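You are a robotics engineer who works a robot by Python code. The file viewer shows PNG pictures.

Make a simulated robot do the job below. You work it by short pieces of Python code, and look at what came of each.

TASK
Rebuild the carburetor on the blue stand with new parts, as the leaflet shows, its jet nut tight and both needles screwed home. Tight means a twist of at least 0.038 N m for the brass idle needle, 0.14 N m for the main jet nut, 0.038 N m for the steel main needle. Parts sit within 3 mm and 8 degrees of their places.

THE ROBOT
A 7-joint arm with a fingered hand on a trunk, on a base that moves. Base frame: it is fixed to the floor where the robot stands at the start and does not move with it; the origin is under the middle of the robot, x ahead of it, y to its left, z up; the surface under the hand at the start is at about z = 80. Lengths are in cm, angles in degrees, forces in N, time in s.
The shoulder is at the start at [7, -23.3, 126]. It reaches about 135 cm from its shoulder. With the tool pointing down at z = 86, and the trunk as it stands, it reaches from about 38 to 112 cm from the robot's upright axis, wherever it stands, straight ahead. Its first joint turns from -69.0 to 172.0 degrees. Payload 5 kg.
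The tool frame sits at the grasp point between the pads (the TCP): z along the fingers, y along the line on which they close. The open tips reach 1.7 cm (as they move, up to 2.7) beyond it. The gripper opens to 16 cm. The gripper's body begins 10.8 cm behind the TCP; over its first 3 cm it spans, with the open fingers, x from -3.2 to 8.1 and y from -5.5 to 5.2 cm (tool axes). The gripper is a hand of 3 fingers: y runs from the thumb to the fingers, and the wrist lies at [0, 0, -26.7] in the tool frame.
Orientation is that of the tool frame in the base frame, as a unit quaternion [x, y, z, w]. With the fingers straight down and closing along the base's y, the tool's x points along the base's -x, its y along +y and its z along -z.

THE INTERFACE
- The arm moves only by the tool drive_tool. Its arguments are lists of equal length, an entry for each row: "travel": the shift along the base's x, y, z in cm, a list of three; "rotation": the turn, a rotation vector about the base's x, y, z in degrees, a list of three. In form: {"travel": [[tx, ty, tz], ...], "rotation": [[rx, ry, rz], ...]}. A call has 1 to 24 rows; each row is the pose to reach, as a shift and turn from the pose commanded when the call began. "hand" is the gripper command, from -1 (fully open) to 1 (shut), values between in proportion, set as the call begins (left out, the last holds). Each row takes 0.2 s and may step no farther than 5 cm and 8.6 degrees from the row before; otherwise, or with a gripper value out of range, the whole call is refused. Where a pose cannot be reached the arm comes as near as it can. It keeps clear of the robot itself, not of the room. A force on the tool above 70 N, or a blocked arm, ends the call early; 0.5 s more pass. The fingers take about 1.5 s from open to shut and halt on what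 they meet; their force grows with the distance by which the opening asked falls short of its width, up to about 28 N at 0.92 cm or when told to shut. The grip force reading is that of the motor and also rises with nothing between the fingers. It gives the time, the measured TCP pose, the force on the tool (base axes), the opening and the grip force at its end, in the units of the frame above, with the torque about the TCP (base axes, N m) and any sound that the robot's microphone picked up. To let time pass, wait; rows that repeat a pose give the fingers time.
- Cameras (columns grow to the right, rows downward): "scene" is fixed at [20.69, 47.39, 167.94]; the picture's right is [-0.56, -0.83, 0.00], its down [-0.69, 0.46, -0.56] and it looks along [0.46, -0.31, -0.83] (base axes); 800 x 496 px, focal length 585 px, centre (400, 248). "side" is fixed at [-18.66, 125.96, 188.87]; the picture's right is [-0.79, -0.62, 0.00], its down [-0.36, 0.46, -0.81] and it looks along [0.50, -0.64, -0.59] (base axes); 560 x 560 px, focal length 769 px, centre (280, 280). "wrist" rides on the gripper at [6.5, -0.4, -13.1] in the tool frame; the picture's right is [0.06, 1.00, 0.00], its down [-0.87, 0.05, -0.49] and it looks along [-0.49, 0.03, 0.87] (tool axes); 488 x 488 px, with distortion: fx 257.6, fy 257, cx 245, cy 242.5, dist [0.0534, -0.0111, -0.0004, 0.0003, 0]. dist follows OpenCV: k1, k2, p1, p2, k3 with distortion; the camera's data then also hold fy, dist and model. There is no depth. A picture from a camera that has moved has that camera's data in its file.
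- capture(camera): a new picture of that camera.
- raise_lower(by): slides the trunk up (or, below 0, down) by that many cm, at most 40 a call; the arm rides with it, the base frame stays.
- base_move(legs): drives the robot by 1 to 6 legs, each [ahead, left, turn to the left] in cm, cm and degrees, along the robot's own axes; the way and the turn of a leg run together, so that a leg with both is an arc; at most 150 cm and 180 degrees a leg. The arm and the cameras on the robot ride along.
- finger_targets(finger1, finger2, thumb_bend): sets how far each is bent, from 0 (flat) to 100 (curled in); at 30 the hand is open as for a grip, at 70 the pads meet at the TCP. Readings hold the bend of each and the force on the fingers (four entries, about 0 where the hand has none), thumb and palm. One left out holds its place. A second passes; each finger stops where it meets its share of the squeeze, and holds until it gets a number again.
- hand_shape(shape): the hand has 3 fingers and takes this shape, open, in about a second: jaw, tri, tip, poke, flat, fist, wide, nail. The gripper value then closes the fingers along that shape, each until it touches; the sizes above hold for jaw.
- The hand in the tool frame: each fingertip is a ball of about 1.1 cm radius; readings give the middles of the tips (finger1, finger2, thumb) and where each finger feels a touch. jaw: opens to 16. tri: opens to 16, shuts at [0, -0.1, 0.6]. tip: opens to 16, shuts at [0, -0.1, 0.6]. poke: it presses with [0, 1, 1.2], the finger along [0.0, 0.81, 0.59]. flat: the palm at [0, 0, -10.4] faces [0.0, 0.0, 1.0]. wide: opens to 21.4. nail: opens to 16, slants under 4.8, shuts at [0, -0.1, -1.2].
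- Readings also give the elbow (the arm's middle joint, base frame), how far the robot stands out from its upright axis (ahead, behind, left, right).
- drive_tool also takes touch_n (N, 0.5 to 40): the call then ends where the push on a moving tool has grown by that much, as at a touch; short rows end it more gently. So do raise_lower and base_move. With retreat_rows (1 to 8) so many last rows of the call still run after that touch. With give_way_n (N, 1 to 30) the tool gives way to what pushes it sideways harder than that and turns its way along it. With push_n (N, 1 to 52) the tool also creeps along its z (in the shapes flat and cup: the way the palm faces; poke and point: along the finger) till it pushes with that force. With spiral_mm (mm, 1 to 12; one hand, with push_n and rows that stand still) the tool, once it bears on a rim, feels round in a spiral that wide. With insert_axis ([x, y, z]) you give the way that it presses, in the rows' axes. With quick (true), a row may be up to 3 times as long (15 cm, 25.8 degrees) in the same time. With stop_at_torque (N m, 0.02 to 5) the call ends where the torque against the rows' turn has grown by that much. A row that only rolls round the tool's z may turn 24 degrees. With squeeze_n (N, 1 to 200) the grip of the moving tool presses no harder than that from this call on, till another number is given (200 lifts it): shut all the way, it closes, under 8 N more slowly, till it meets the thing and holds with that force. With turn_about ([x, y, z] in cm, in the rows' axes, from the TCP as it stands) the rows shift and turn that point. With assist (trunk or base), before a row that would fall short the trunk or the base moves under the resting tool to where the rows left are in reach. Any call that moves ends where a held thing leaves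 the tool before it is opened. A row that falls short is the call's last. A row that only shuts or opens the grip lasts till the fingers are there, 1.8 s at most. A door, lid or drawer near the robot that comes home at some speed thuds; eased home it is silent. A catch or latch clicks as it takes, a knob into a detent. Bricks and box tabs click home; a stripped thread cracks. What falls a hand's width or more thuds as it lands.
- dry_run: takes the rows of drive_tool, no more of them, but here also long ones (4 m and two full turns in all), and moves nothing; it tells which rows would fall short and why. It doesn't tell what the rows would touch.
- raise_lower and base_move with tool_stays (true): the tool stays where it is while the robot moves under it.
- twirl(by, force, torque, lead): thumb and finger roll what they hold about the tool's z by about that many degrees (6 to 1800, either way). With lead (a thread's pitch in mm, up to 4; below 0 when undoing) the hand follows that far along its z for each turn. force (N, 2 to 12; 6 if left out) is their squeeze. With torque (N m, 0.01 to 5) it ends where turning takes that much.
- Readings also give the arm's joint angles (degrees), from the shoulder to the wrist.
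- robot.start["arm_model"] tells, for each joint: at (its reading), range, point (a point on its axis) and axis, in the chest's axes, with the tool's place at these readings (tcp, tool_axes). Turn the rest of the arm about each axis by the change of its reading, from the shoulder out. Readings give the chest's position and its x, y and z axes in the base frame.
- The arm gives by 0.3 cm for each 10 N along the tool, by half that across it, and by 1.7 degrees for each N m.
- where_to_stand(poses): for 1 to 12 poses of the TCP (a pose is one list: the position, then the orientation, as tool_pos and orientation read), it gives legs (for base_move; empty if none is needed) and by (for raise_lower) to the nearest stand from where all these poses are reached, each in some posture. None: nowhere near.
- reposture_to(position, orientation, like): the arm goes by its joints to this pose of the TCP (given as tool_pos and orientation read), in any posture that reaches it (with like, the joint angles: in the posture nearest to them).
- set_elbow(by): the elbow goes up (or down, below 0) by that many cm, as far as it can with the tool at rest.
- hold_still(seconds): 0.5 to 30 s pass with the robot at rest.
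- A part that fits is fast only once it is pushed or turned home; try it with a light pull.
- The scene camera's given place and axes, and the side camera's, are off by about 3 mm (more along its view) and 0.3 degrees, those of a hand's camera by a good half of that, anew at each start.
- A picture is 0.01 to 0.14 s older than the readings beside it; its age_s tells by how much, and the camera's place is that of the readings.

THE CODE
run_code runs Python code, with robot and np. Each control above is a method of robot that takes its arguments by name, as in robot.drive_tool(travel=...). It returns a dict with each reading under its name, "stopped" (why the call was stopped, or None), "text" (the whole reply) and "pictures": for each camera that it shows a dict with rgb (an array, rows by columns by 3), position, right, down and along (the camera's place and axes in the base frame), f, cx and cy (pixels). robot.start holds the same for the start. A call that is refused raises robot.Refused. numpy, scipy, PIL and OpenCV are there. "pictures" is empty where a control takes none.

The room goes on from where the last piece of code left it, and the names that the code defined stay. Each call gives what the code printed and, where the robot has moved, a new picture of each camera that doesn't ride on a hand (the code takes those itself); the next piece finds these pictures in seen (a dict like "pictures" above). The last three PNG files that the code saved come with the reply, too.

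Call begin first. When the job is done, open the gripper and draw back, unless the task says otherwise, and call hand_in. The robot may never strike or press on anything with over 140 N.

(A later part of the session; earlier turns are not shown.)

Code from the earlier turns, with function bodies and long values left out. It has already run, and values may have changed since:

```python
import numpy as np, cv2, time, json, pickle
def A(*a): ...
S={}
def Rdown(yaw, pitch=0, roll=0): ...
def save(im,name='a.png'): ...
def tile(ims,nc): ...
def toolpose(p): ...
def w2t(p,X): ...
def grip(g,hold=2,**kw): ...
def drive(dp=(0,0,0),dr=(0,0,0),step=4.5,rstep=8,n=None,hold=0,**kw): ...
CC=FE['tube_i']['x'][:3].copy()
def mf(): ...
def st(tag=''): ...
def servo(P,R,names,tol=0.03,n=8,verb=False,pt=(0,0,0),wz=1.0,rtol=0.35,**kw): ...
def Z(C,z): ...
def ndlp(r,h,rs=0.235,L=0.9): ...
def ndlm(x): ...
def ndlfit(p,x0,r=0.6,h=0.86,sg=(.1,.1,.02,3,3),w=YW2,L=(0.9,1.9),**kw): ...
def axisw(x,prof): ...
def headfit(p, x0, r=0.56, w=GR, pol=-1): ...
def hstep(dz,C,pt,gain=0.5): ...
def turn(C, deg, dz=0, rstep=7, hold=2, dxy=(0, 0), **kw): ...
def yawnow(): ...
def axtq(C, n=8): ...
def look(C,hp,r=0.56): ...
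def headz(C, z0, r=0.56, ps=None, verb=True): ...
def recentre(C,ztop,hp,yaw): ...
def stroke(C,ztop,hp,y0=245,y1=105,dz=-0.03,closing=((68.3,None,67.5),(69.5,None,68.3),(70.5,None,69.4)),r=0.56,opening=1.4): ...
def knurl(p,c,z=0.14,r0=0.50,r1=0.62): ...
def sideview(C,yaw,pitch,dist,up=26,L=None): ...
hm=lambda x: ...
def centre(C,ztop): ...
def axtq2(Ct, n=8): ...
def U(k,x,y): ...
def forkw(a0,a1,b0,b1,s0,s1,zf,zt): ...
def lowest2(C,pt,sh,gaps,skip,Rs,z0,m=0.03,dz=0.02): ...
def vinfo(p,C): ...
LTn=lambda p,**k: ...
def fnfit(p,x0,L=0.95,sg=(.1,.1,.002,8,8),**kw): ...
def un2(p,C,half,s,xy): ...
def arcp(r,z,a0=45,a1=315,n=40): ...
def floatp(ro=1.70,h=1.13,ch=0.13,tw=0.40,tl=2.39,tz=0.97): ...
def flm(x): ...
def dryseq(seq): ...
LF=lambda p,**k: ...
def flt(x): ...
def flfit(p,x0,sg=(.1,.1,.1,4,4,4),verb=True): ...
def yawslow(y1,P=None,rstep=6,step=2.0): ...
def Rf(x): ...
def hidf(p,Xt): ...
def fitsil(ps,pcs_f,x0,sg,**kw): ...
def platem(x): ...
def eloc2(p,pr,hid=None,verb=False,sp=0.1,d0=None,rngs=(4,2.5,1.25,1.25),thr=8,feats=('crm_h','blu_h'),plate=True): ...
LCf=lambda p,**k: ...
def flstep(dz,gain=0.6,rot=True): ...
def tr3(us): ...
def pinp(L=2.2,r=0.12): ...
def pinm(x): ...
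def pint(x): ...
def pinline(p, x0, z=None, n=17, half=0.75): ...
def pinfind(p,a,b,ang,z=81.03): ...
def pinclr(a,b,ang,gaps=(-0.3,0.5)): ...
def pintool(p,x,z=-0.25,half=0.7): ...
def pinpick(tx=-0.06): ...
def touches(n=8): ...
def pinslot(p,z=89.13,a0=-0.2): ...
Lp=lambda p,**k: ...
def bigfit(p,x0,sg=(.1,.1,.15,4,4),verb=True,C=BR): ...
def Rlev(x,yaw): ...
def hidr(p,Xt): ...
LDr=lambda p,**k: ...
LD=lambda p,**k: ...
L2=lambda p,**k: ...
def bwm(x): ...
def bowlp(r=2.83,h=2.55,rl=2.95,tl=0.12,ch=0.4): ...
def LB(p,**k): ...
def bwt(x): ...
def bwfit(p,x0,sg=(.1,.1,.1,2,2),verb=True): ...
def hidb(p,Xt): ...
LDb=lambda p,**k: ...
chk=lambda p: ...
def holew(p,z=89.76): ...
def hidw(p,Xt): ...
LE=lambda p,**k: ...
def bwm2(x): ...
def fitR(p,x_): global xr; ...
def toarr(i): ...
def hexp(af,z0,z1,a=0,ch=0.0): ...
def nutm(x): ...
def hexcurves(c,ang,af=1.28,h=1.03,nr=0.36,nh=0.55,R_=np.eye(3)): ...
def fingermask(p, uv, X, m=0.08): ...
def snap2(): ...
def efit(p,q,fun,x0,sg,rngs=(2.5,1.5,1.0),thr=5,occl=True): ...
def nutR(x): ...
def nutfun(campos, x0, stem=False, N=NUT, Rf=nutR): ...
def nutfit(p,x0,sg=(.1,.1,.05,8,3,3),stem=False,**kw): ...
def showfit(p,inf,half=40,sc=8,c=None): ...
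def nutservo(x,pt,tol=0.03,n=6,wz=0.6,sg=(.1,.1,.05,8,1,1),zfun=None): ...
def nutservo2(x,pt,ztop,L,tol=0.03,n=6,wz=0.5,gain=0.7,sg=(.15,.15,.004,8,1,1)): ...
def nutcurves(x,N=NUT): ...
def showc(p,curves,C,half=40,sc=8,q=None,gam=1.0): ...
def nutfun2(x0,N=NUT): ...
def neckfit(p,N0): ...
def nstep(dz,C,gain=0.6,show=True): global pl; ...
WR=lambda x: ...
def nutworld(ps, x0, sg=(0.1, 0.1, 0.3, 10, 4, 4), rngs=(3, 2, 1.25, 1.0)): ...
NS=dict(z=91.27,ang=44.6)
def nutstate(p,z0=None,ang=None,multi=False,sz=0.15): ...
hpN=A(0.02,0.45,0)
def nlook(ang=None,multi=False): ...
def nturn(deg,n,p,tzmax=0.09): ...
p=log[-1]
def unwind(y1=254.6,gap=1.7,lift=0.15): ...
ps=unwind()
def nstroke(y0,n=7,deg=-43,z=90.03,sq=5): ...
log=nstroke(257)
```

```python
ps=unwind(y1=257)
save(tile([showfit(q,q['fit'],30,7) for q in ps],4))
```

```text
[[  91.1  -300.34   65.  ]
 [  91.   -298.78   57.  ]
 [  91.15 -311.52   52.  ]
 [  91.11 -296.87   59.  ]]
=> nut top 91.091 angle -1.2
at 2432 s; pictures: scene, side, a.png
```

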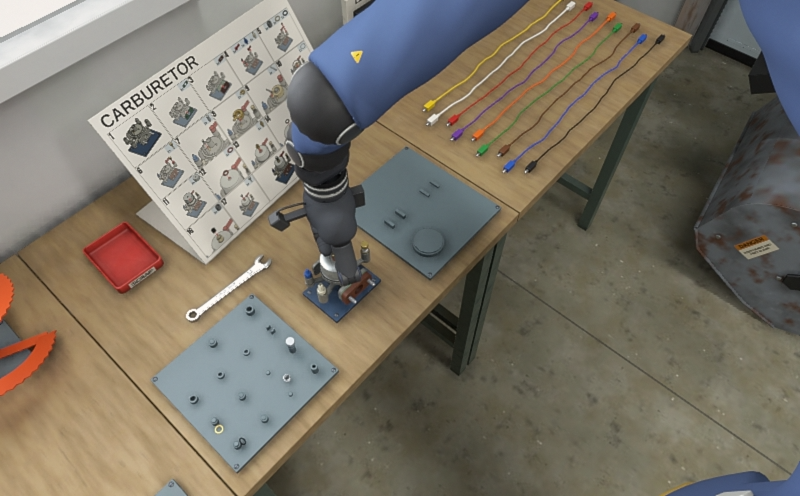

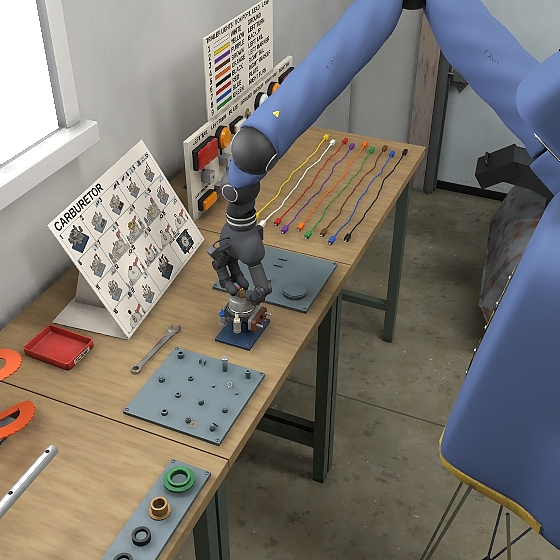

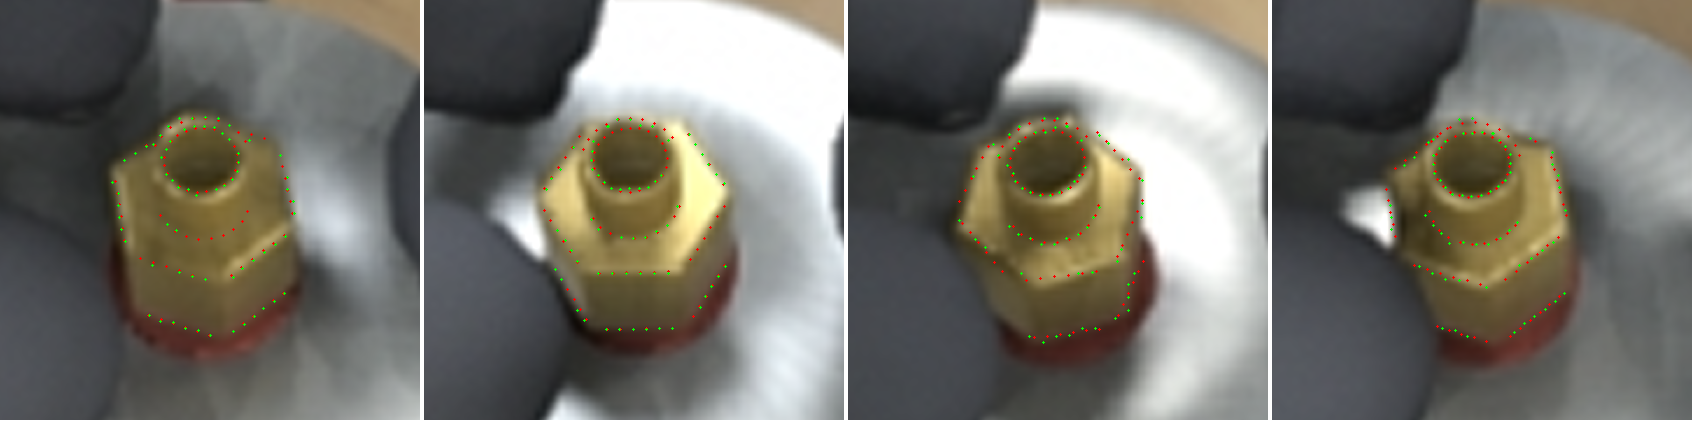

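```python
def nturn(deg,n,p,tzmax=0.10,zt=89.95):
    log=[]
    for i in range(n):
        F=A(mf()); d=np.clip(F[:2]*0.015,-0.08,0.08); dz=float(np.clip(0.7*(zt-toolpose(p)[0][2]),-0.06,0.04))
        Cc=S['cp']+S['cR']@A(0.04,0.48,-1.1)
        turn(Cc,deg,dz=dz,dxy=d,rstep=7,hold=3); NS['ang']+=deg; p=nlook(); log.append(p)
        if abs(p['rel'])>19 or S['r']['torque'][2]>tzmax or np.linalg.norm(mf())>9: print('check'); break
    return log
log=nstroke(262,n=8,deg=-37.5,z=89.97)
save(tile([showfit(q,q['fit'],30,7) for q in log[-8:]],4))
```

```text
servo end [0.023 0.029 0.017] [-0.11  -0.308  0.06 ] it 3 n 10
yaw -98 tcpz 89.91 nut z 91.12 rel 4.1 42 9 c [ 0.06  0.48 -1.21] ff [2.1, 1.5, 3.0] gap 0.07 F [-0.53, 0.63, 0.0] Tz 0.04  
yaw -135 tcpz 90.02 nut z 91.14 rel 5.3 38 9 c [ 0.03  0.52 -1.12] ff [2.2, 2.5, 2.8] gap 0.01 F [-0.64, -0.62, 0.62] Tz -0.01  
yaw -173 tcpz 89.93 nut z 91.05 rel 6.5 29 7 c [ 0.05  0.52 -1.12] ff [2.8, 2.1, 2.7] gap 0.01 F [-0.06, 0.01, 0.36] Tz 0.04  
yaw 149 tcpz 90.03 nut z 91.12 rel 7.7 33 8 c [ 0.04  0.52 -1.09] ff [2.9, 2.3, 2.6] gap 0.01 F [0.88, -0.09, 1.12] Tz 0.0  
yaw 112 tcpz 90.03 nut z 91.11 rel 13.1 34 10 c [ 0.02  0.49 -1.08] ff [3.1, 2.7, 3.6] gap 0.01 F [0.78, 0.09, 1.71] Tz 0.0  
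yaw 75 tcpz 89.97 nut z 91.07 rel 17.5 36 8 c [ 0.    0.55 -1.1 ] ff [4.4, 3.2, 3.3] gap 0.01 F [-1.04, 0.07, 2.5] Tz 0.0  
yaw 37 tcpz 89.94 nut z 91.00 rel 5.0 30 5 c [-0.    0.53 -1.06] ff [5.2, 2.9, 4.0] gap 0.01 F [0.2, -1.42, 1.94] Tz 0.04  
yaw -1 tcpz 90.00 nut z 91.03 rel 14.4 32 7 c [ 0.03  0.57 -1.03] ff [5.2, 3.0, 3.7] gap 0.01 F [-0.62, -1.34, 2.24] Tz 0.0  
yaw -38 tcpz 89.94 nut z 91.04 rel 5.3 32 9 c [ 0.04  0.59 -1.1 ] ff [4.7, 3.0, 4.7] gap 0.01 F [-2.12, -2.28, 2.84] Tz 0.04
at 2452 s; pictures: scene, side, a.png
```

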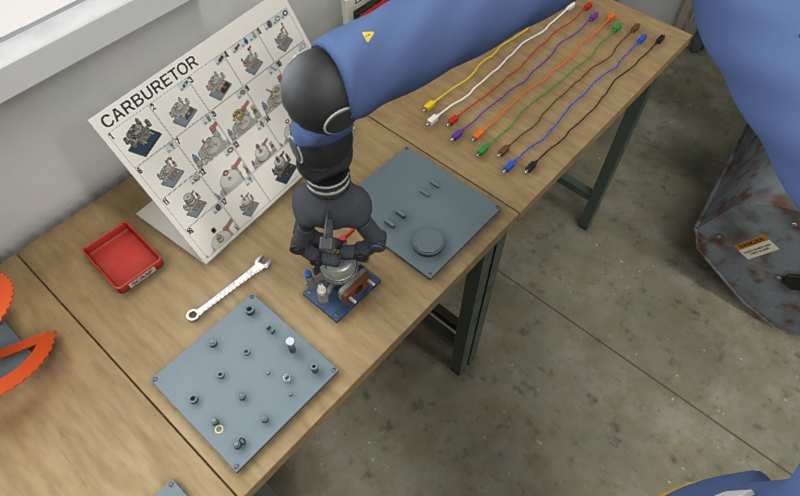

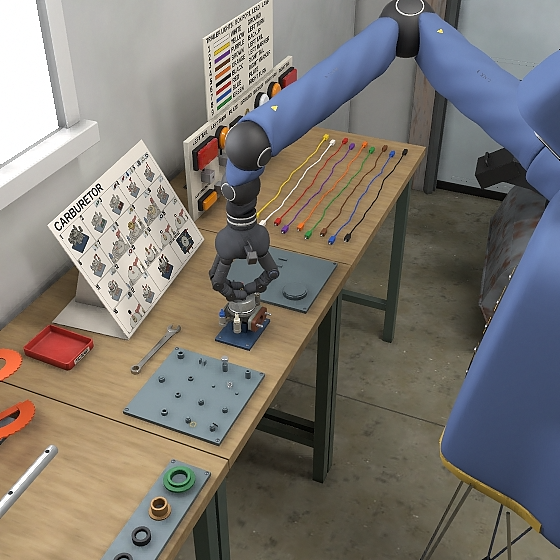

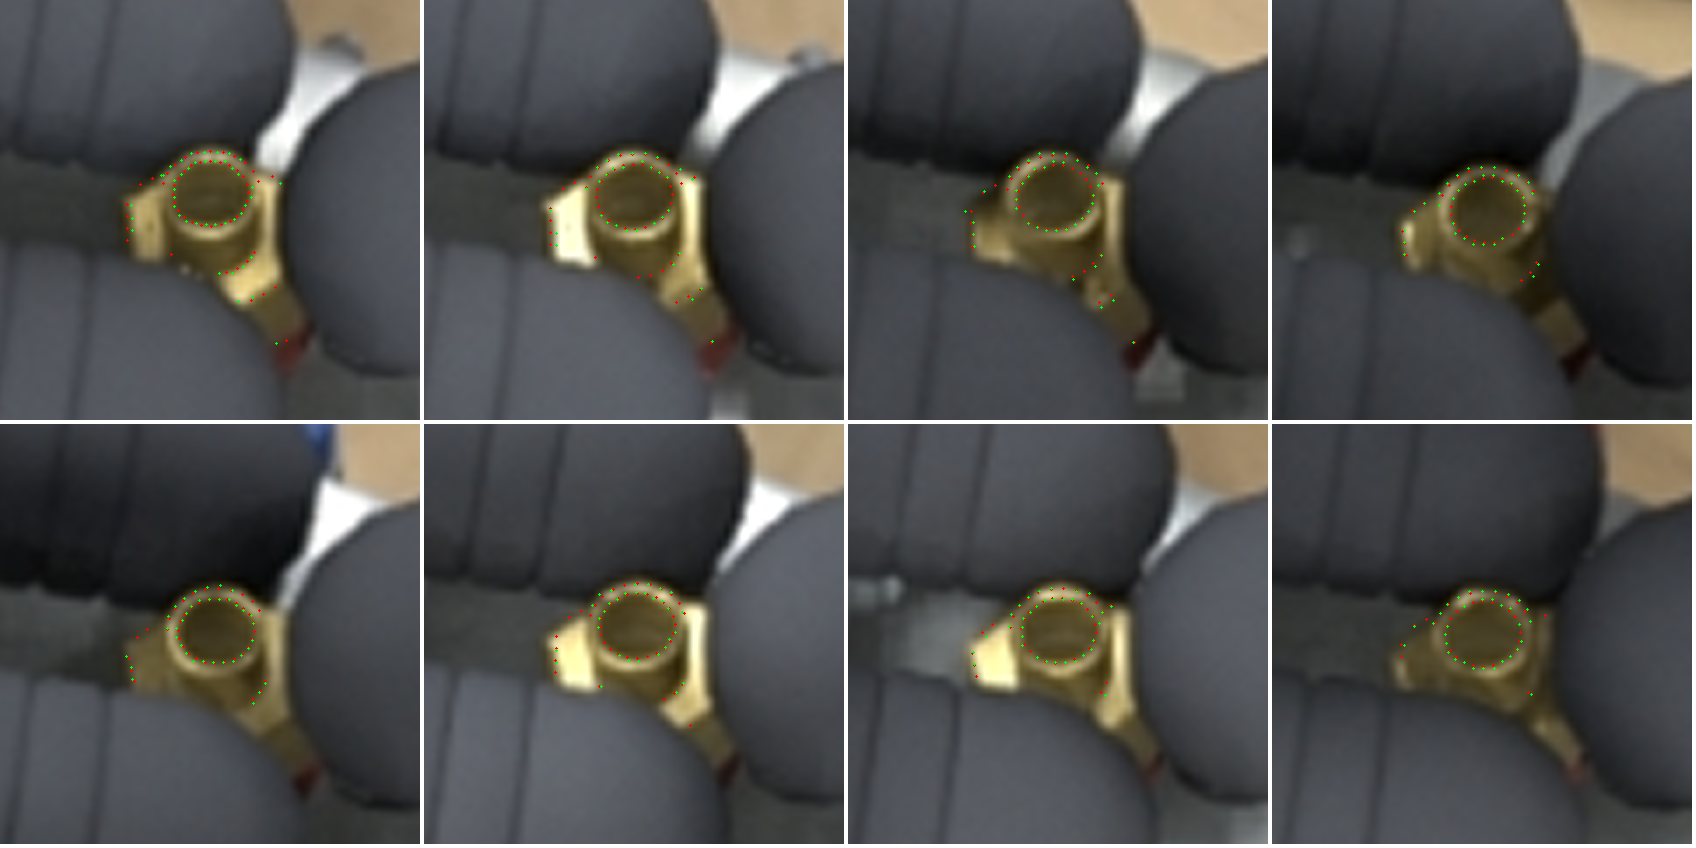

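```python
ps=unwind(y1=257)
y0=210+((NS['ang']-90-5-210)%60); print(y0)
log=nstroke(y0,n=10,deg=-27,z=89.95)
save(tile([showfit(q,q['fit'],30,7) for q in ps],4),'a.png')
save(tile([showfit(q,q['fit'],30,7) for q in log[-8:]],4),'b.png')
```

```text
[[  91.01 -287.8    59.  ]
 [  90.94 -288.67   59.  ]
 [  91.09 -288.07   58.  ]
 [  91.03 -286.65   54.  ]]
=> nut top 91.017 angle 12.2
217.1784002530781
servo end [ 0.06  -0.019 -0.03 ] [ 0.185  0.151 -0.367] it 5 n 9
yaw -142 tcpz 89.95 nut z 91.04 rel 0.3 40 9 c [ 0.05  0.51 -1.08] ff [1.8, 1.3, 1.9] gap 0.05 F [0.17, 0.08, 0.02] Tz 0.02  
yaw -170 tcpz 89.92 nut z 91.00 rel 2.1 35 7 c [ 0.01  0.53 -1.08] ff [1.3, 2.7, 2.5] gap 0.0 F [-1.46, -0.21, 0.63] Tz 0.0  
yaw 163 tcpz 90.06 nut z 91.08 rel 8.0 34 6 c [ 0.03  0.53 -1.02] ff [2.3, 2.1, 2.7] gap 0.0 F [0.04, 0.79, 1.23] Tz 0.01  
yaw 136 tcpz 90.04 nut z 91.06 rel 8.4 41 9 c [ 0.03  0.49 -1.02] ff [2.1, 2.7, 3.3] gap 0.0 F [0.81, 1.14, 2.23] Tz 0.02  
yaw 109 tcpz 90.01 nut z 91.04 rel 16.7 32 10 c [ 0.02  0.52 -1.03] ff [3.6, 3.3, 4.4] gap 0.0 F [0.67, 0.99, 3.73] Tz 0.01  
yaw 82 tcpz 89.96 nut z 91.02 rel -1.3 36 8 c [ 0.02  0.56 -1.05] ff [4.9, 3.2, 4.3] gap 0.0 F [0.98, -0.11, 3.96] Tz 0.0  
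yaw 55 tcpz 89.91 nut z 90.92 rel 9.4 35 6 c [ 0.    0.56 -1.01] ff [5.0, 3.2, 5.1] gap 0.0 F [2.24, -1.3, 3.29] Tz 0.01  
yaw 28 tcpz 89.91 nut z 90.80 rel -1.8 13 3 c [-0.12  0.58 -0.89] ff [5.6, 2.9, 4.4] gap 0.0 F [-0.04, -3.02, 2.17] Tz 0.05  
yaw 1 tcpz 89.98 nut z 90.94 rel 7.9 31 7 c [ 0.04  0.59 -0.96] ff [6.4, 2.5, 4.1] gap 0.0 F [-3.21, -3.17, 1.68] Tz 0.03  
yaw -26 tcpz 89.93 nut z 90.92 rel 1.8 33 6 c [ 0.05  0.59 -1.  ] ff [5.8, 2.8, 3.8] gap 0.0 F [-2.3, -1.22, 3.0] Tz 0.02  
yaw -53 tcpz 90.02 nut z 90.95 rel 4.2 20 7 c [ 0.05  0.57 -0.93] ff [4.6, 2.9, 4.7] gap 0.0 F [-3.27, -2.46, 3.15] Tz 0.03
at 2485 s; pictures: scene, side, a.png, b.png
```

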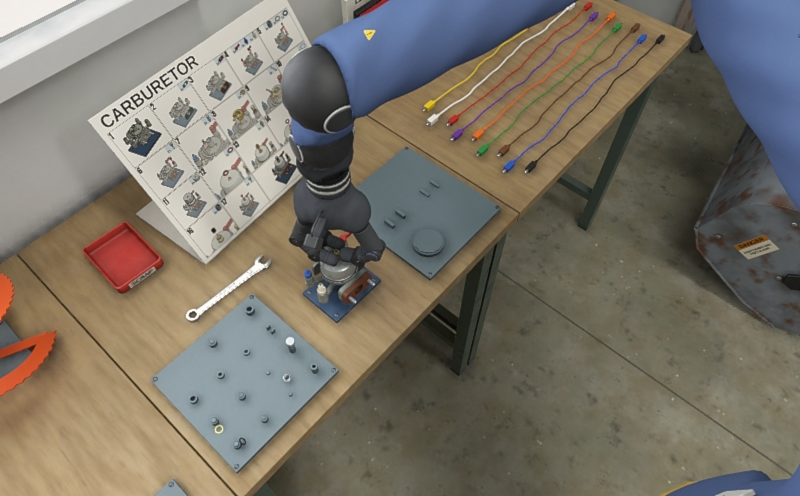

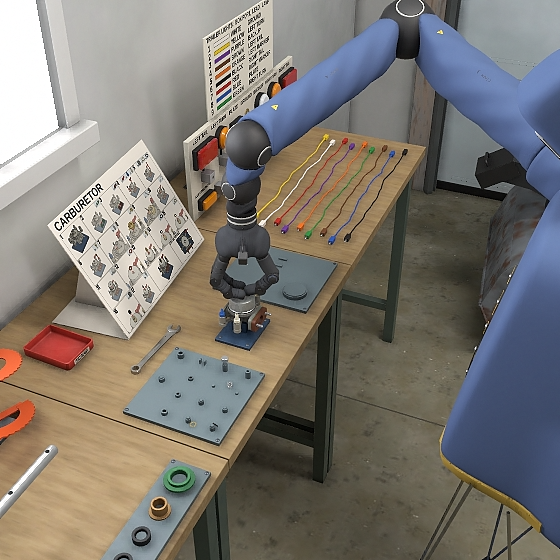

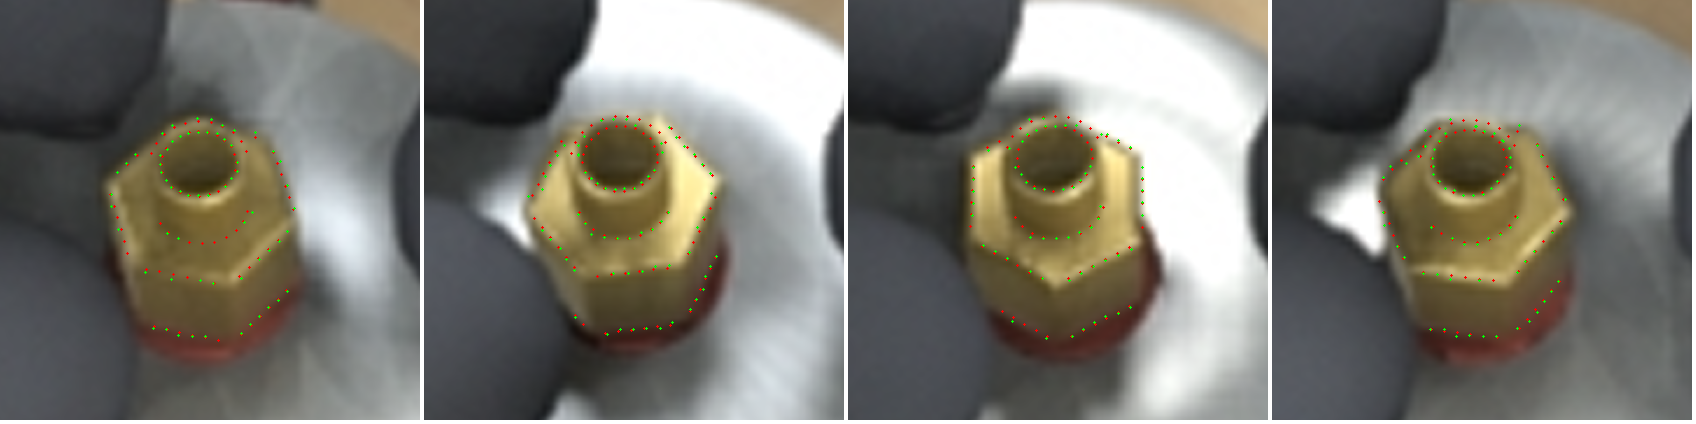

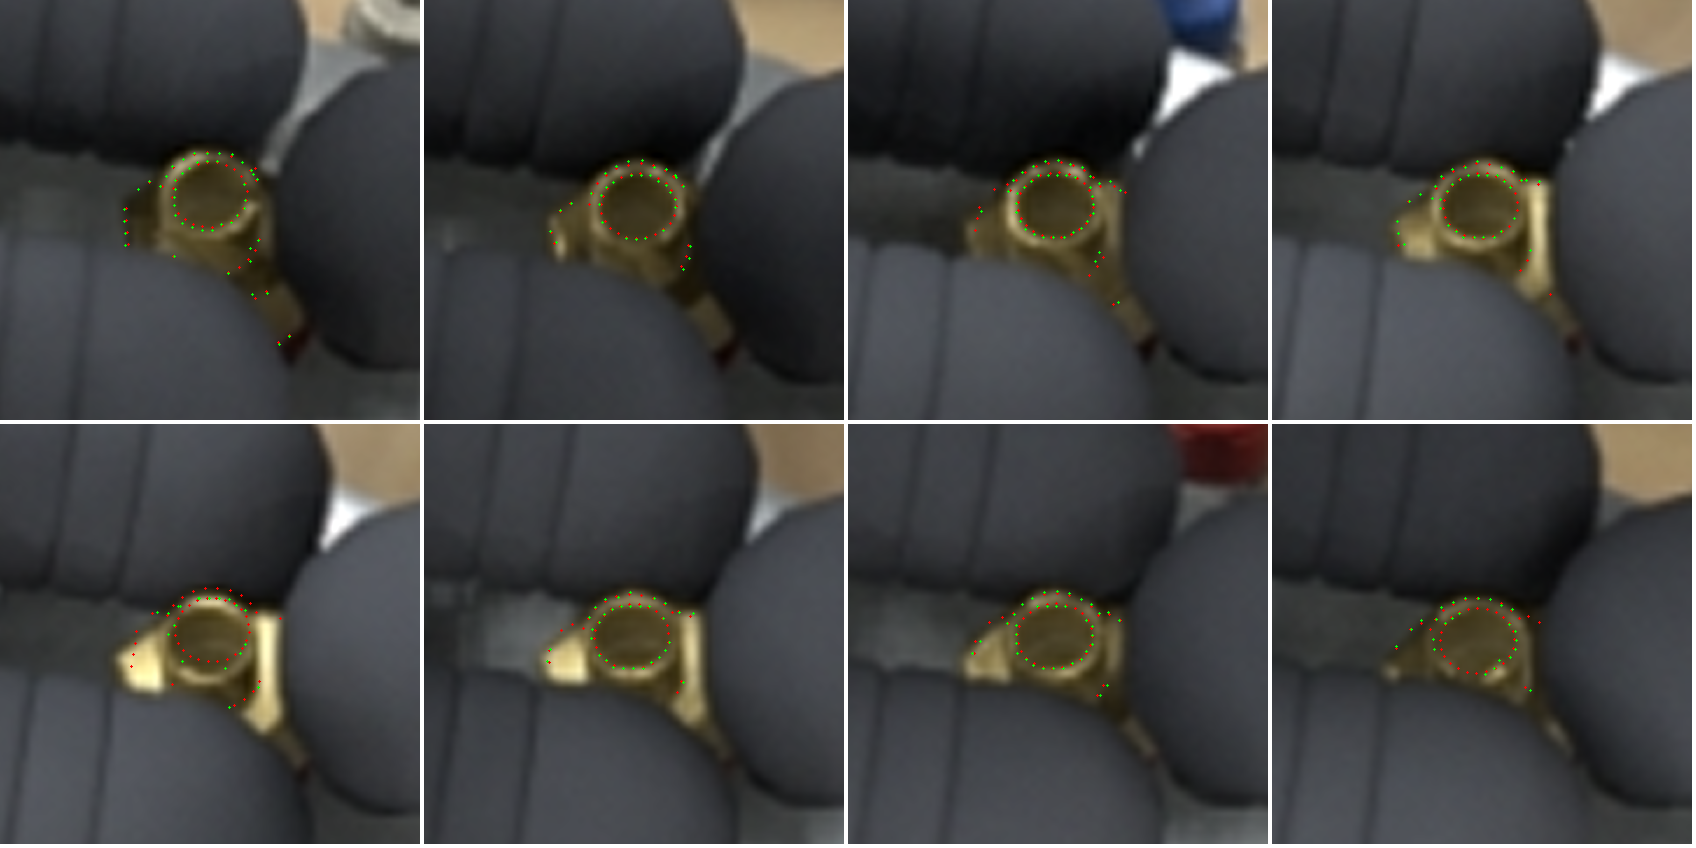

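```python
ps=unwind(y1=250)
save(tile([showfit(q,q['fit'],30,7) for q in ps],4),'a.png')
```

```text
[[  90.98 -239.88   63.  ]
 [  90.76 -238.73   52.  ]
 [  91.02 -239.47   55.  ]
 [  90.94 -237.95   57.  ]]
=> nut top 90.928 angle 1.0
at 2497 s; pictures: scene, side, a.png
```

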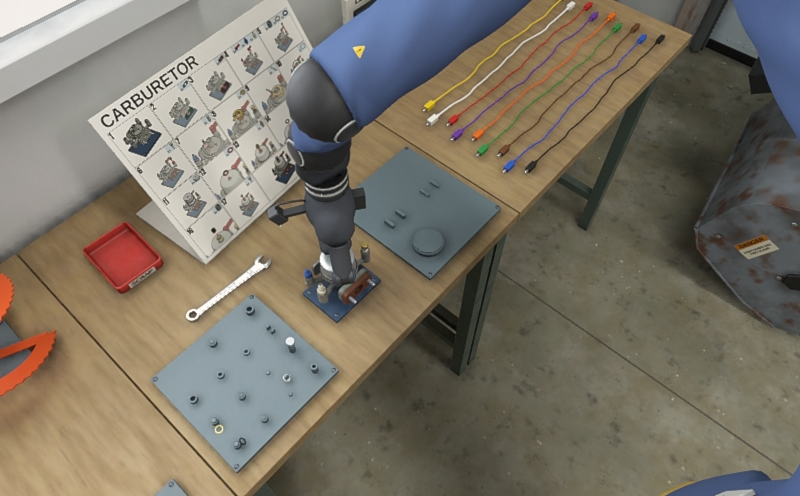

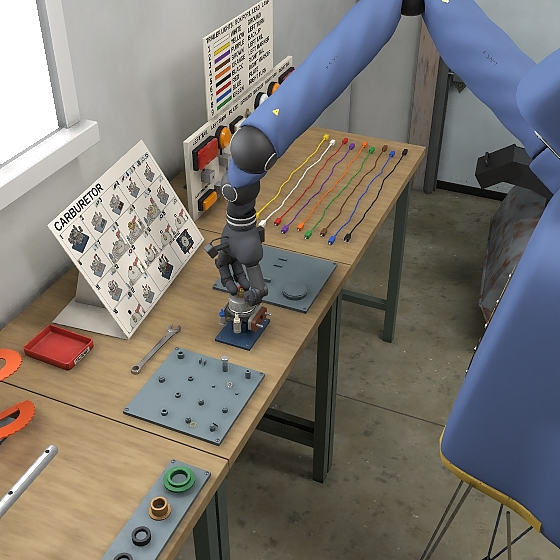

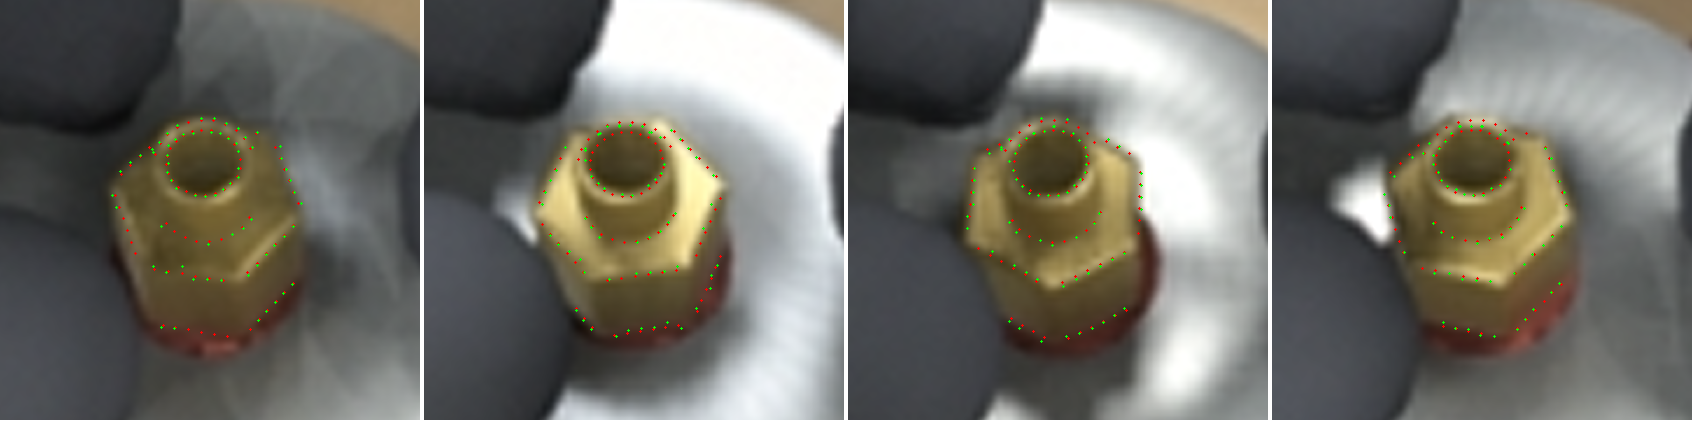

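```python
def tq(n=4):
    return axtq2(A(0.04,0.5,-1.0),n)
R=Rdown(266); p=servo(Z(CC,89.93),R,LE,pt=hpN,tol=0.04,wz=0.6,n=5)
grip(0.65,hold=2); T0=tq(10); print('zero',T0)
drive(hand=1,hold=5,squeeze_n=5); p=nlook(); log=[p]
for i in range(9):
    l=nturn(-15,1,p,zt=89.93); p=l[-1]; log+=l; t=tq(4); print('    tq',t)
    if t[0]-T0[0]>0.045 or p['rel']>22: break
save(tile([showfit(q,q['fit'],30,7) for q in log[-8:]],4),'b.png')
```

```text
servo end [0.014 0.028 0.038] [-0.16   0.044 -0.05 ] it 1 n 9
zero (0.002, array([-0.1,  0. ,  0. ]))
yaw -94 tcpz 89.90 nut z 90.97 rel -5.5 38 9 c [ 0.05  0.47 -1.07] ff [1.5, 1.1, 2.4] gap 0.0 F [-0.7, 0.32, 0.08] Tz -0.01  
yaw -109 tcpz 89.95 nut z 90.96 rel 4.7 37 8 c [ 0.06  0.51 -1.01] ff [2.2, 1.4, 2.1] gap 0.0 F [-0.48, 0.15, 0.9] Tz -0.01  
    tq (0.013, array([0.2, 0.9, 1.3]))
yaw -124 tcpz 89.97 nut z 90.98 rel 6.2 32 8 c [ 0.03  0.49 -1.01] ff [1.5, 2.3, 3.0] gap 0.0 F [-1.76, -0.7, 1.05] Tz -0.01  
    tq (-0.006, array([-2.2, -1. ,  1. ]))
yaw -139 tcpz 90.00 nut z 90.98 rel 1.2 33 9 c [ 0.04  0.57 -0.98] ff [3.5, 3.6, 2.6] gap 0.0 F [0.1, -1.8, 1.7] Tz 0.01  
    tq (0.007, array([-0.2, -1.6,  1.5]))
yaw -154 tcpz 89.92 nut z 90.94 rel 5.1 32 9 c [ 0.07  0.55 -1.02] ff [4.5, 3.0, 3.9] gap 0.0 F [-0.49, 0.57, 3.19] Tz 0.03  
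    tq (0.003, array([-0.2,  1.2,  2.8]))
yaw -169 tcpz 89.91 nut z 90.92 rel 1.0 32 8 c [ 0.06  0.57 -1.01] ff [4.4, 3.4, 3.3] gap 0.0 F [-0.3, 0.01, 2.92] Tz -0.01  
    tq (0.029, array([-0.4,  0.4,  3. ]))
yaw 176 tcpz 89.91 nut z 90.93 rel 19.1 29 8 c [ 0.07  0.54 -1.01] ff [4.5, 3.5, 4.1] gap 0.0 F [-0.15, 1.64, 3.56] Tz 0.03  
check
    tq (0.017, array([-0. ,  1.6,  3.5]))
yaw 161 tcpz 90.01 nut z 90.97 rel 4.8 32 7 c [ 0.05  0.53 -0.96] ff [4.7, 3.2, 4.0] gap 0.0 F [1.04, 1.18, 3.11] Tz 0.02  
    tq (0.011, array([1.2, 1.2, 3.3]))
yaw 146 tcpz 89.99 nut z 90.96 rel 16.5 32 8 c [ 0.06  0.56 -0.97] ff [6.3, 3.3, 3.6] gap 0.0 F [1.9, -0.48, 3.61] Tz 0.04  
    tq (0.016, array([ 1.9, -0.1,  3.9]))
yaw 131 tcpz 89.97 nut z 90.98 rel 14.9 31 8 c [ 0.03  0.58 -1.01] ff [6.5, 3.4, 4.0] gap 0.0 F [1.66, -0.28, 5.05] Tz -0.01  
    tq (0.018, array([1.4, 0.1, 5.4]))
at 2537 s; pictures: scene, side, b.png
```

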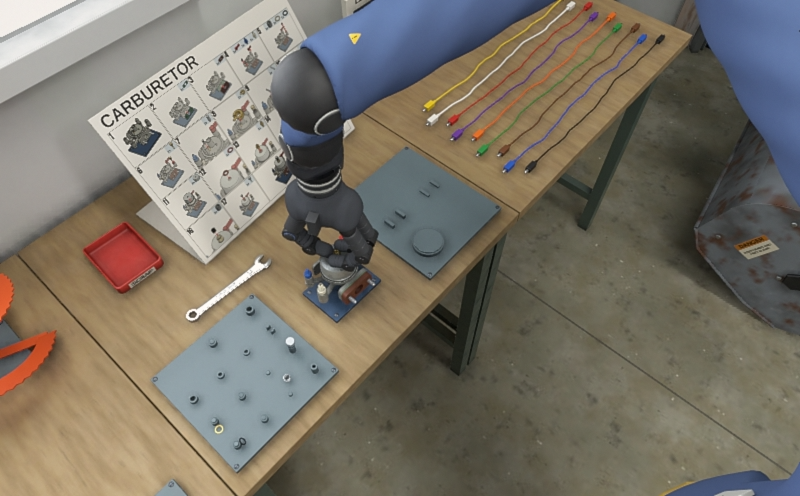

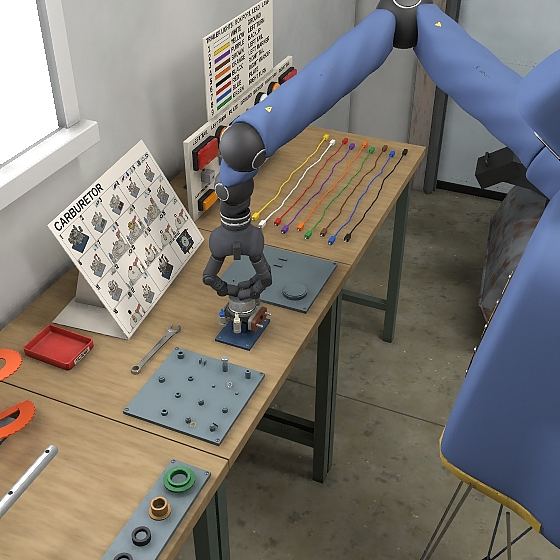

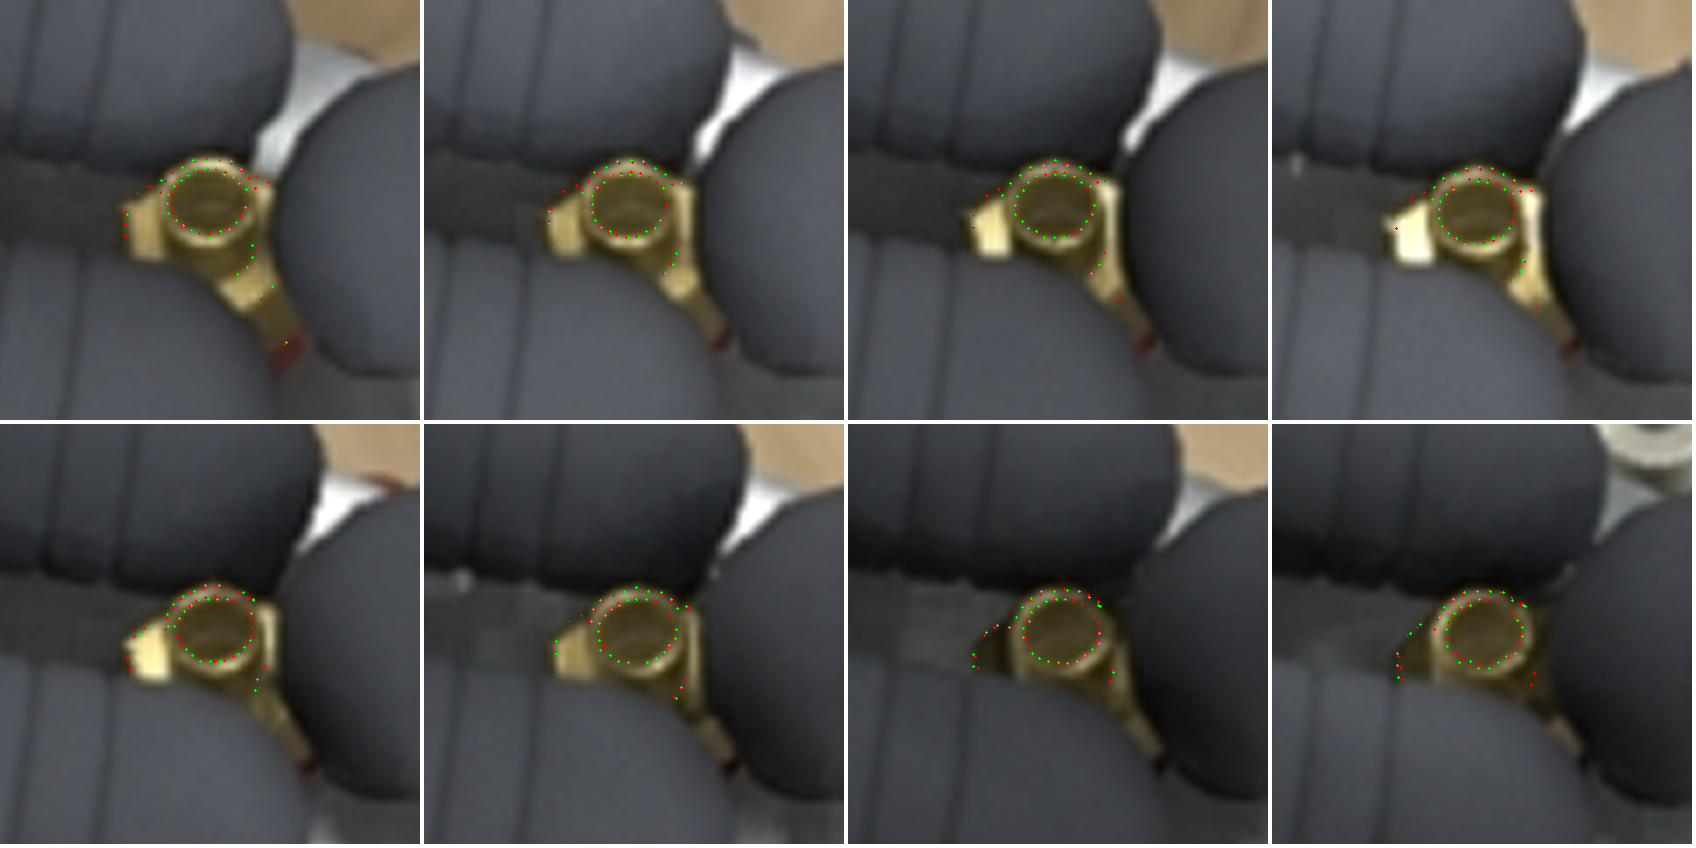

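```python
ps=unwind(y1=250)
y0=210+((NS['ang']-90-5-210)%60); print(y0)
R=Rdown(y0); p=servo(Z(CC,89.92),R,LE,pt=hpN,tol=0.04,wz=0.6,n=5)
grip(0.65,hold=2); drive(hand=1,hold=5,squeeze_n=5); p=nlook(); log=[p]
for i in range(6):
    l=nturn(-25,1,p,zt=89.92); p=l[-1]; log+=l; t=tq(3); print('    tq',t)
    if t[0]-T0[0]>0.045 or p['rel']>22 or p['rel']<-15: break
save(tile([showfit(q,q['fit'],30,7) for q in (ps+log)[:12]],4),'b.png')
```

```text
[[  90.95 -112.37   69.  ]
 [  90.87 -118.71   47.  ]
 [  90.91 -114.71   44.  ]]
=> nut top 90.912 angle 5.1
210.14314506101675
servo end [ 0.004 -0.029  0.044] [0.223 0.017 0.11 ] it 3 n 8
yaw -150 tcpz 89.87 nut z 90.92 rel 4.3 37 9 c [ 0.02  0.5  -1.05] ff [1.2, 2.1, 3.2] gap 0.0 F [-0.61, 0.18, 0.06] Tz 0.01  
yaw -175 tcpz 89.96 nut z 90.91 rel 6.5 26 7 c [ 0.05  0.53 -0.95] ff [2.1, 3.3, 4.1] gap 0.0 F [-2.64, 1.34, 2.28] Tz -0.01  
    tq (0.016, array([-2.8,  1.5,  2.5]))
yaw 160 tcpz 90.11 nut z 90.96 rel 4.6 27 9 c [-0.02  0.58 -0.85] ff [4.6, 2.0, 3.4] gap 0.0 F [2.46, 2.18, 2.82] Tz 0.02  
    tq (0.009, array([3.5, 1.9, 3. ]))
yaw 135 tcpz 90.07 nut z 90.96 rel 2.2 20 8 c [-0.04  0.55 -0.88] ff [5.3, 4.2, 2.6] gap 0.0 F [1.3, -0.16, 6.26] Tz 0.05  
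    tq (0.031, array([ 1.3, -0.4,  5.9]))
yaw 110 tcpz 90.06 nut z 90.94 rel 1.1 22 10 c [-0.03  0.56 -0.87] ff [6.9, 5.0, 2.7] gap 0.0 F [1.11, -1.2, 7.34] Tz 0.06  
    tq (0.035, array([ 0.8, -1.5,  6.3]))
yaw 85 tcpz 90.05 nut z 90.90 rel 8.2 16 8 c [ 0.01  0.66 -0.85] ff [5.4, 3.0, 3.1] gap 0.0 F [1.69, 0.23, 7.21] Tz 0.0  
    tq (0.018, array([2.4, 0.2, 6.9]))
yaw 60 tcpz 89.96 nut z 90.92 rel -0.4 29 6 c [-0.05  0.71 -0.95] ff [9.1, 3.9, 2.0] gap 0.0 F [-0.2, -4.04, 6.4] Tz 0.08  
    tq (0.078, array([-1.2, -4.2,  6.5]))
at 2567 s; pictures: scene, side, b.png
```

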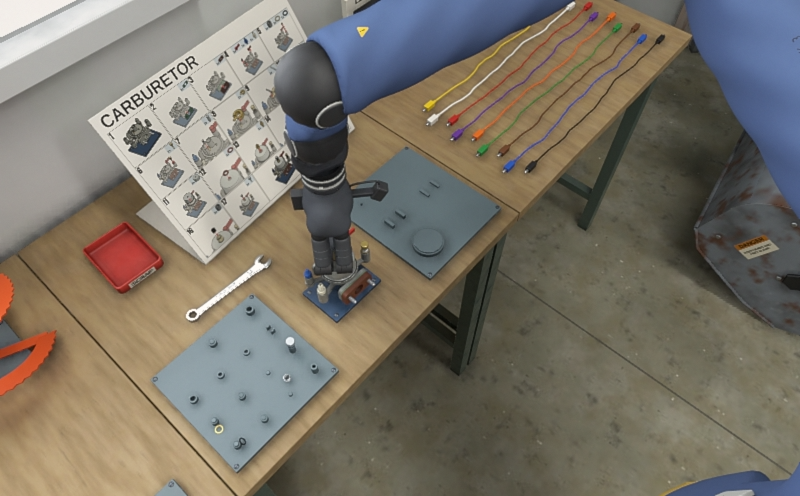

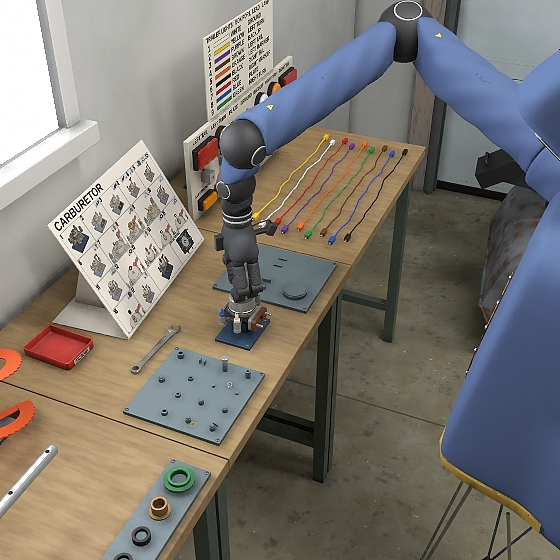

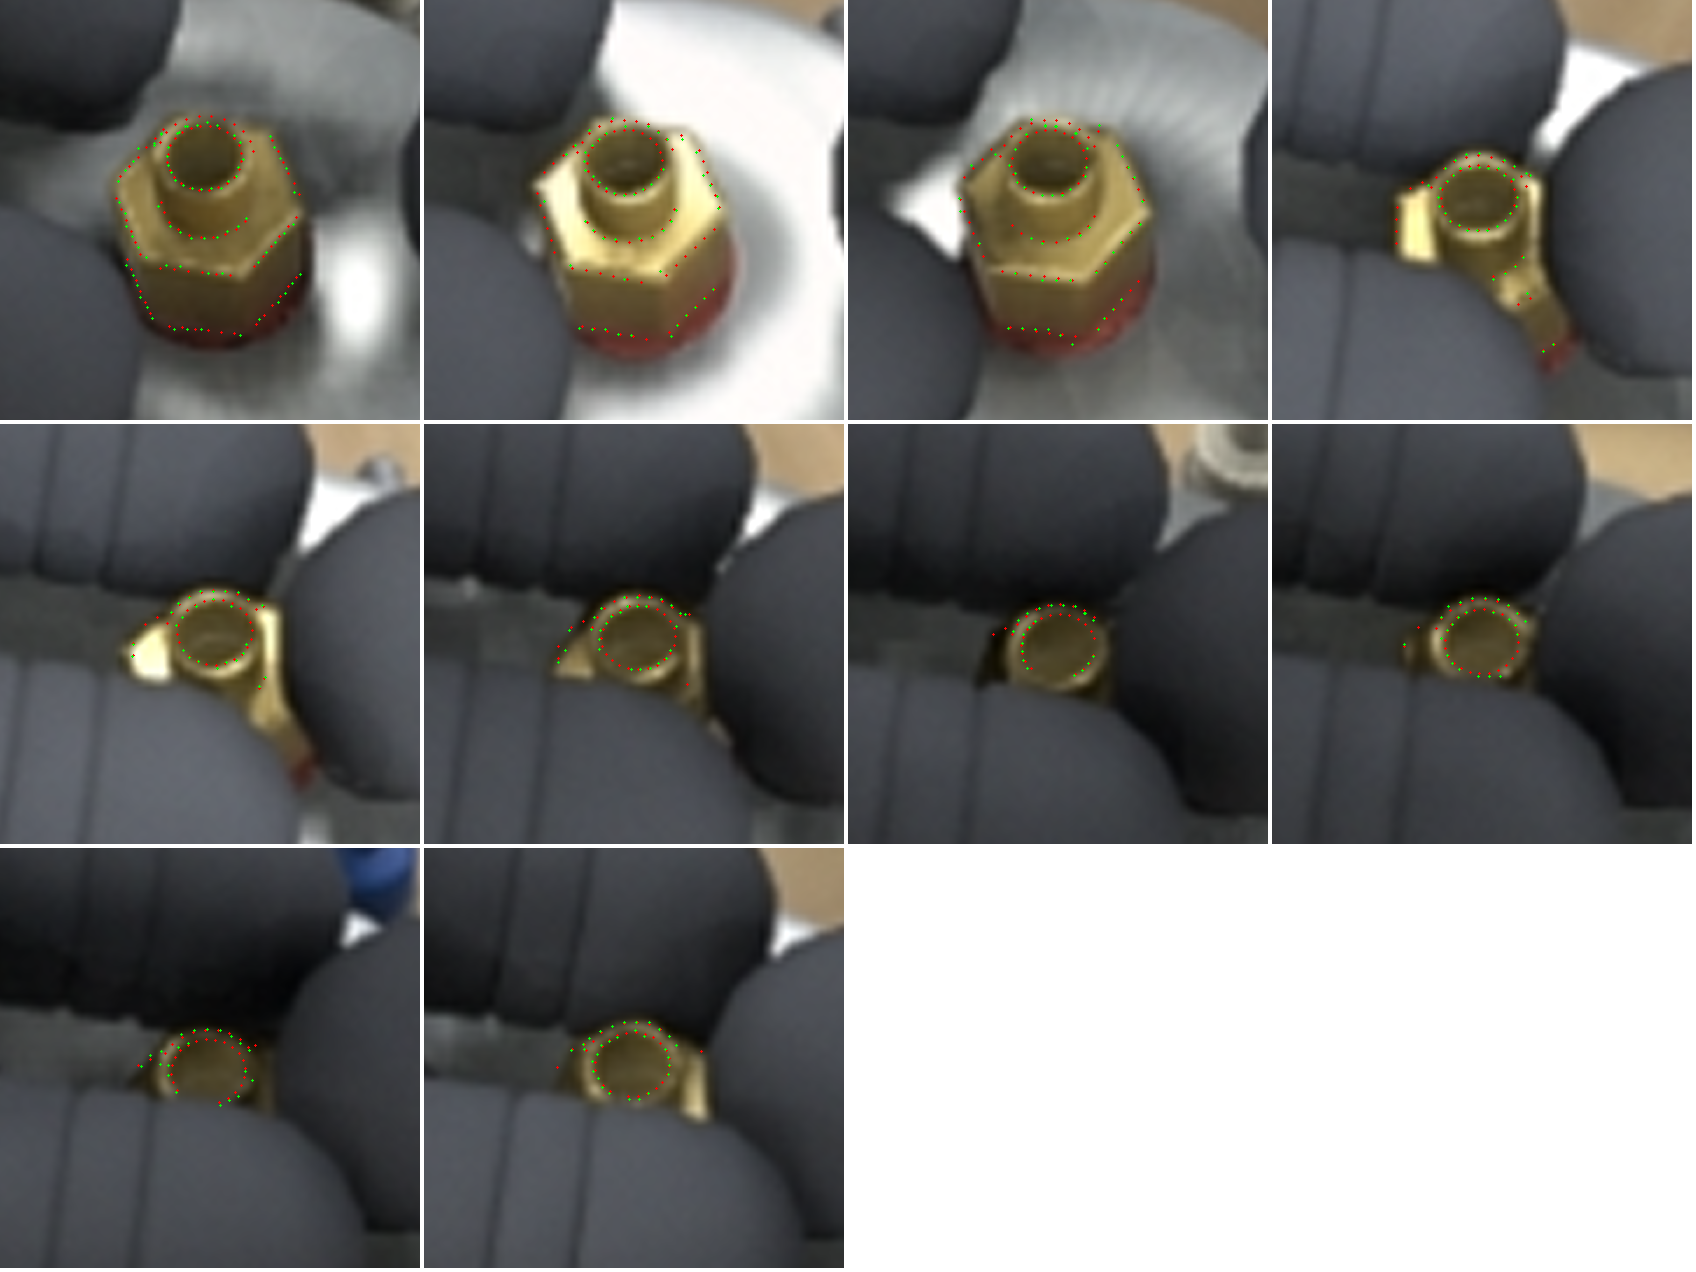

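```python
ps=unwind(y1=250,lift=0.25); st()
save(tile([showfit(q,q['fit'],30,9) for q in ps],3),'b.png')
```

```text
[[  90.84 -107.21   56.  ]
 [  90.96 -105.65   56.  ]
 [  90.91 -106.27   55.  ]]
=> nut top 90.904 angle 13.6
 z 89.79 gap 1.79 gf 0.0 ff [0.0, 0.1, 0.0, 0.1, 0.1, 0.0] F [0.0, 0.4, 1.2] T [0.01, -0.01, 0.0] tips [[1.46, 1.9, -1.17], [-1.51, 1.82, -1.24], [0.06, -2.04, -1.35]]
at 2576 s; pictures: scene, side, b.png
```

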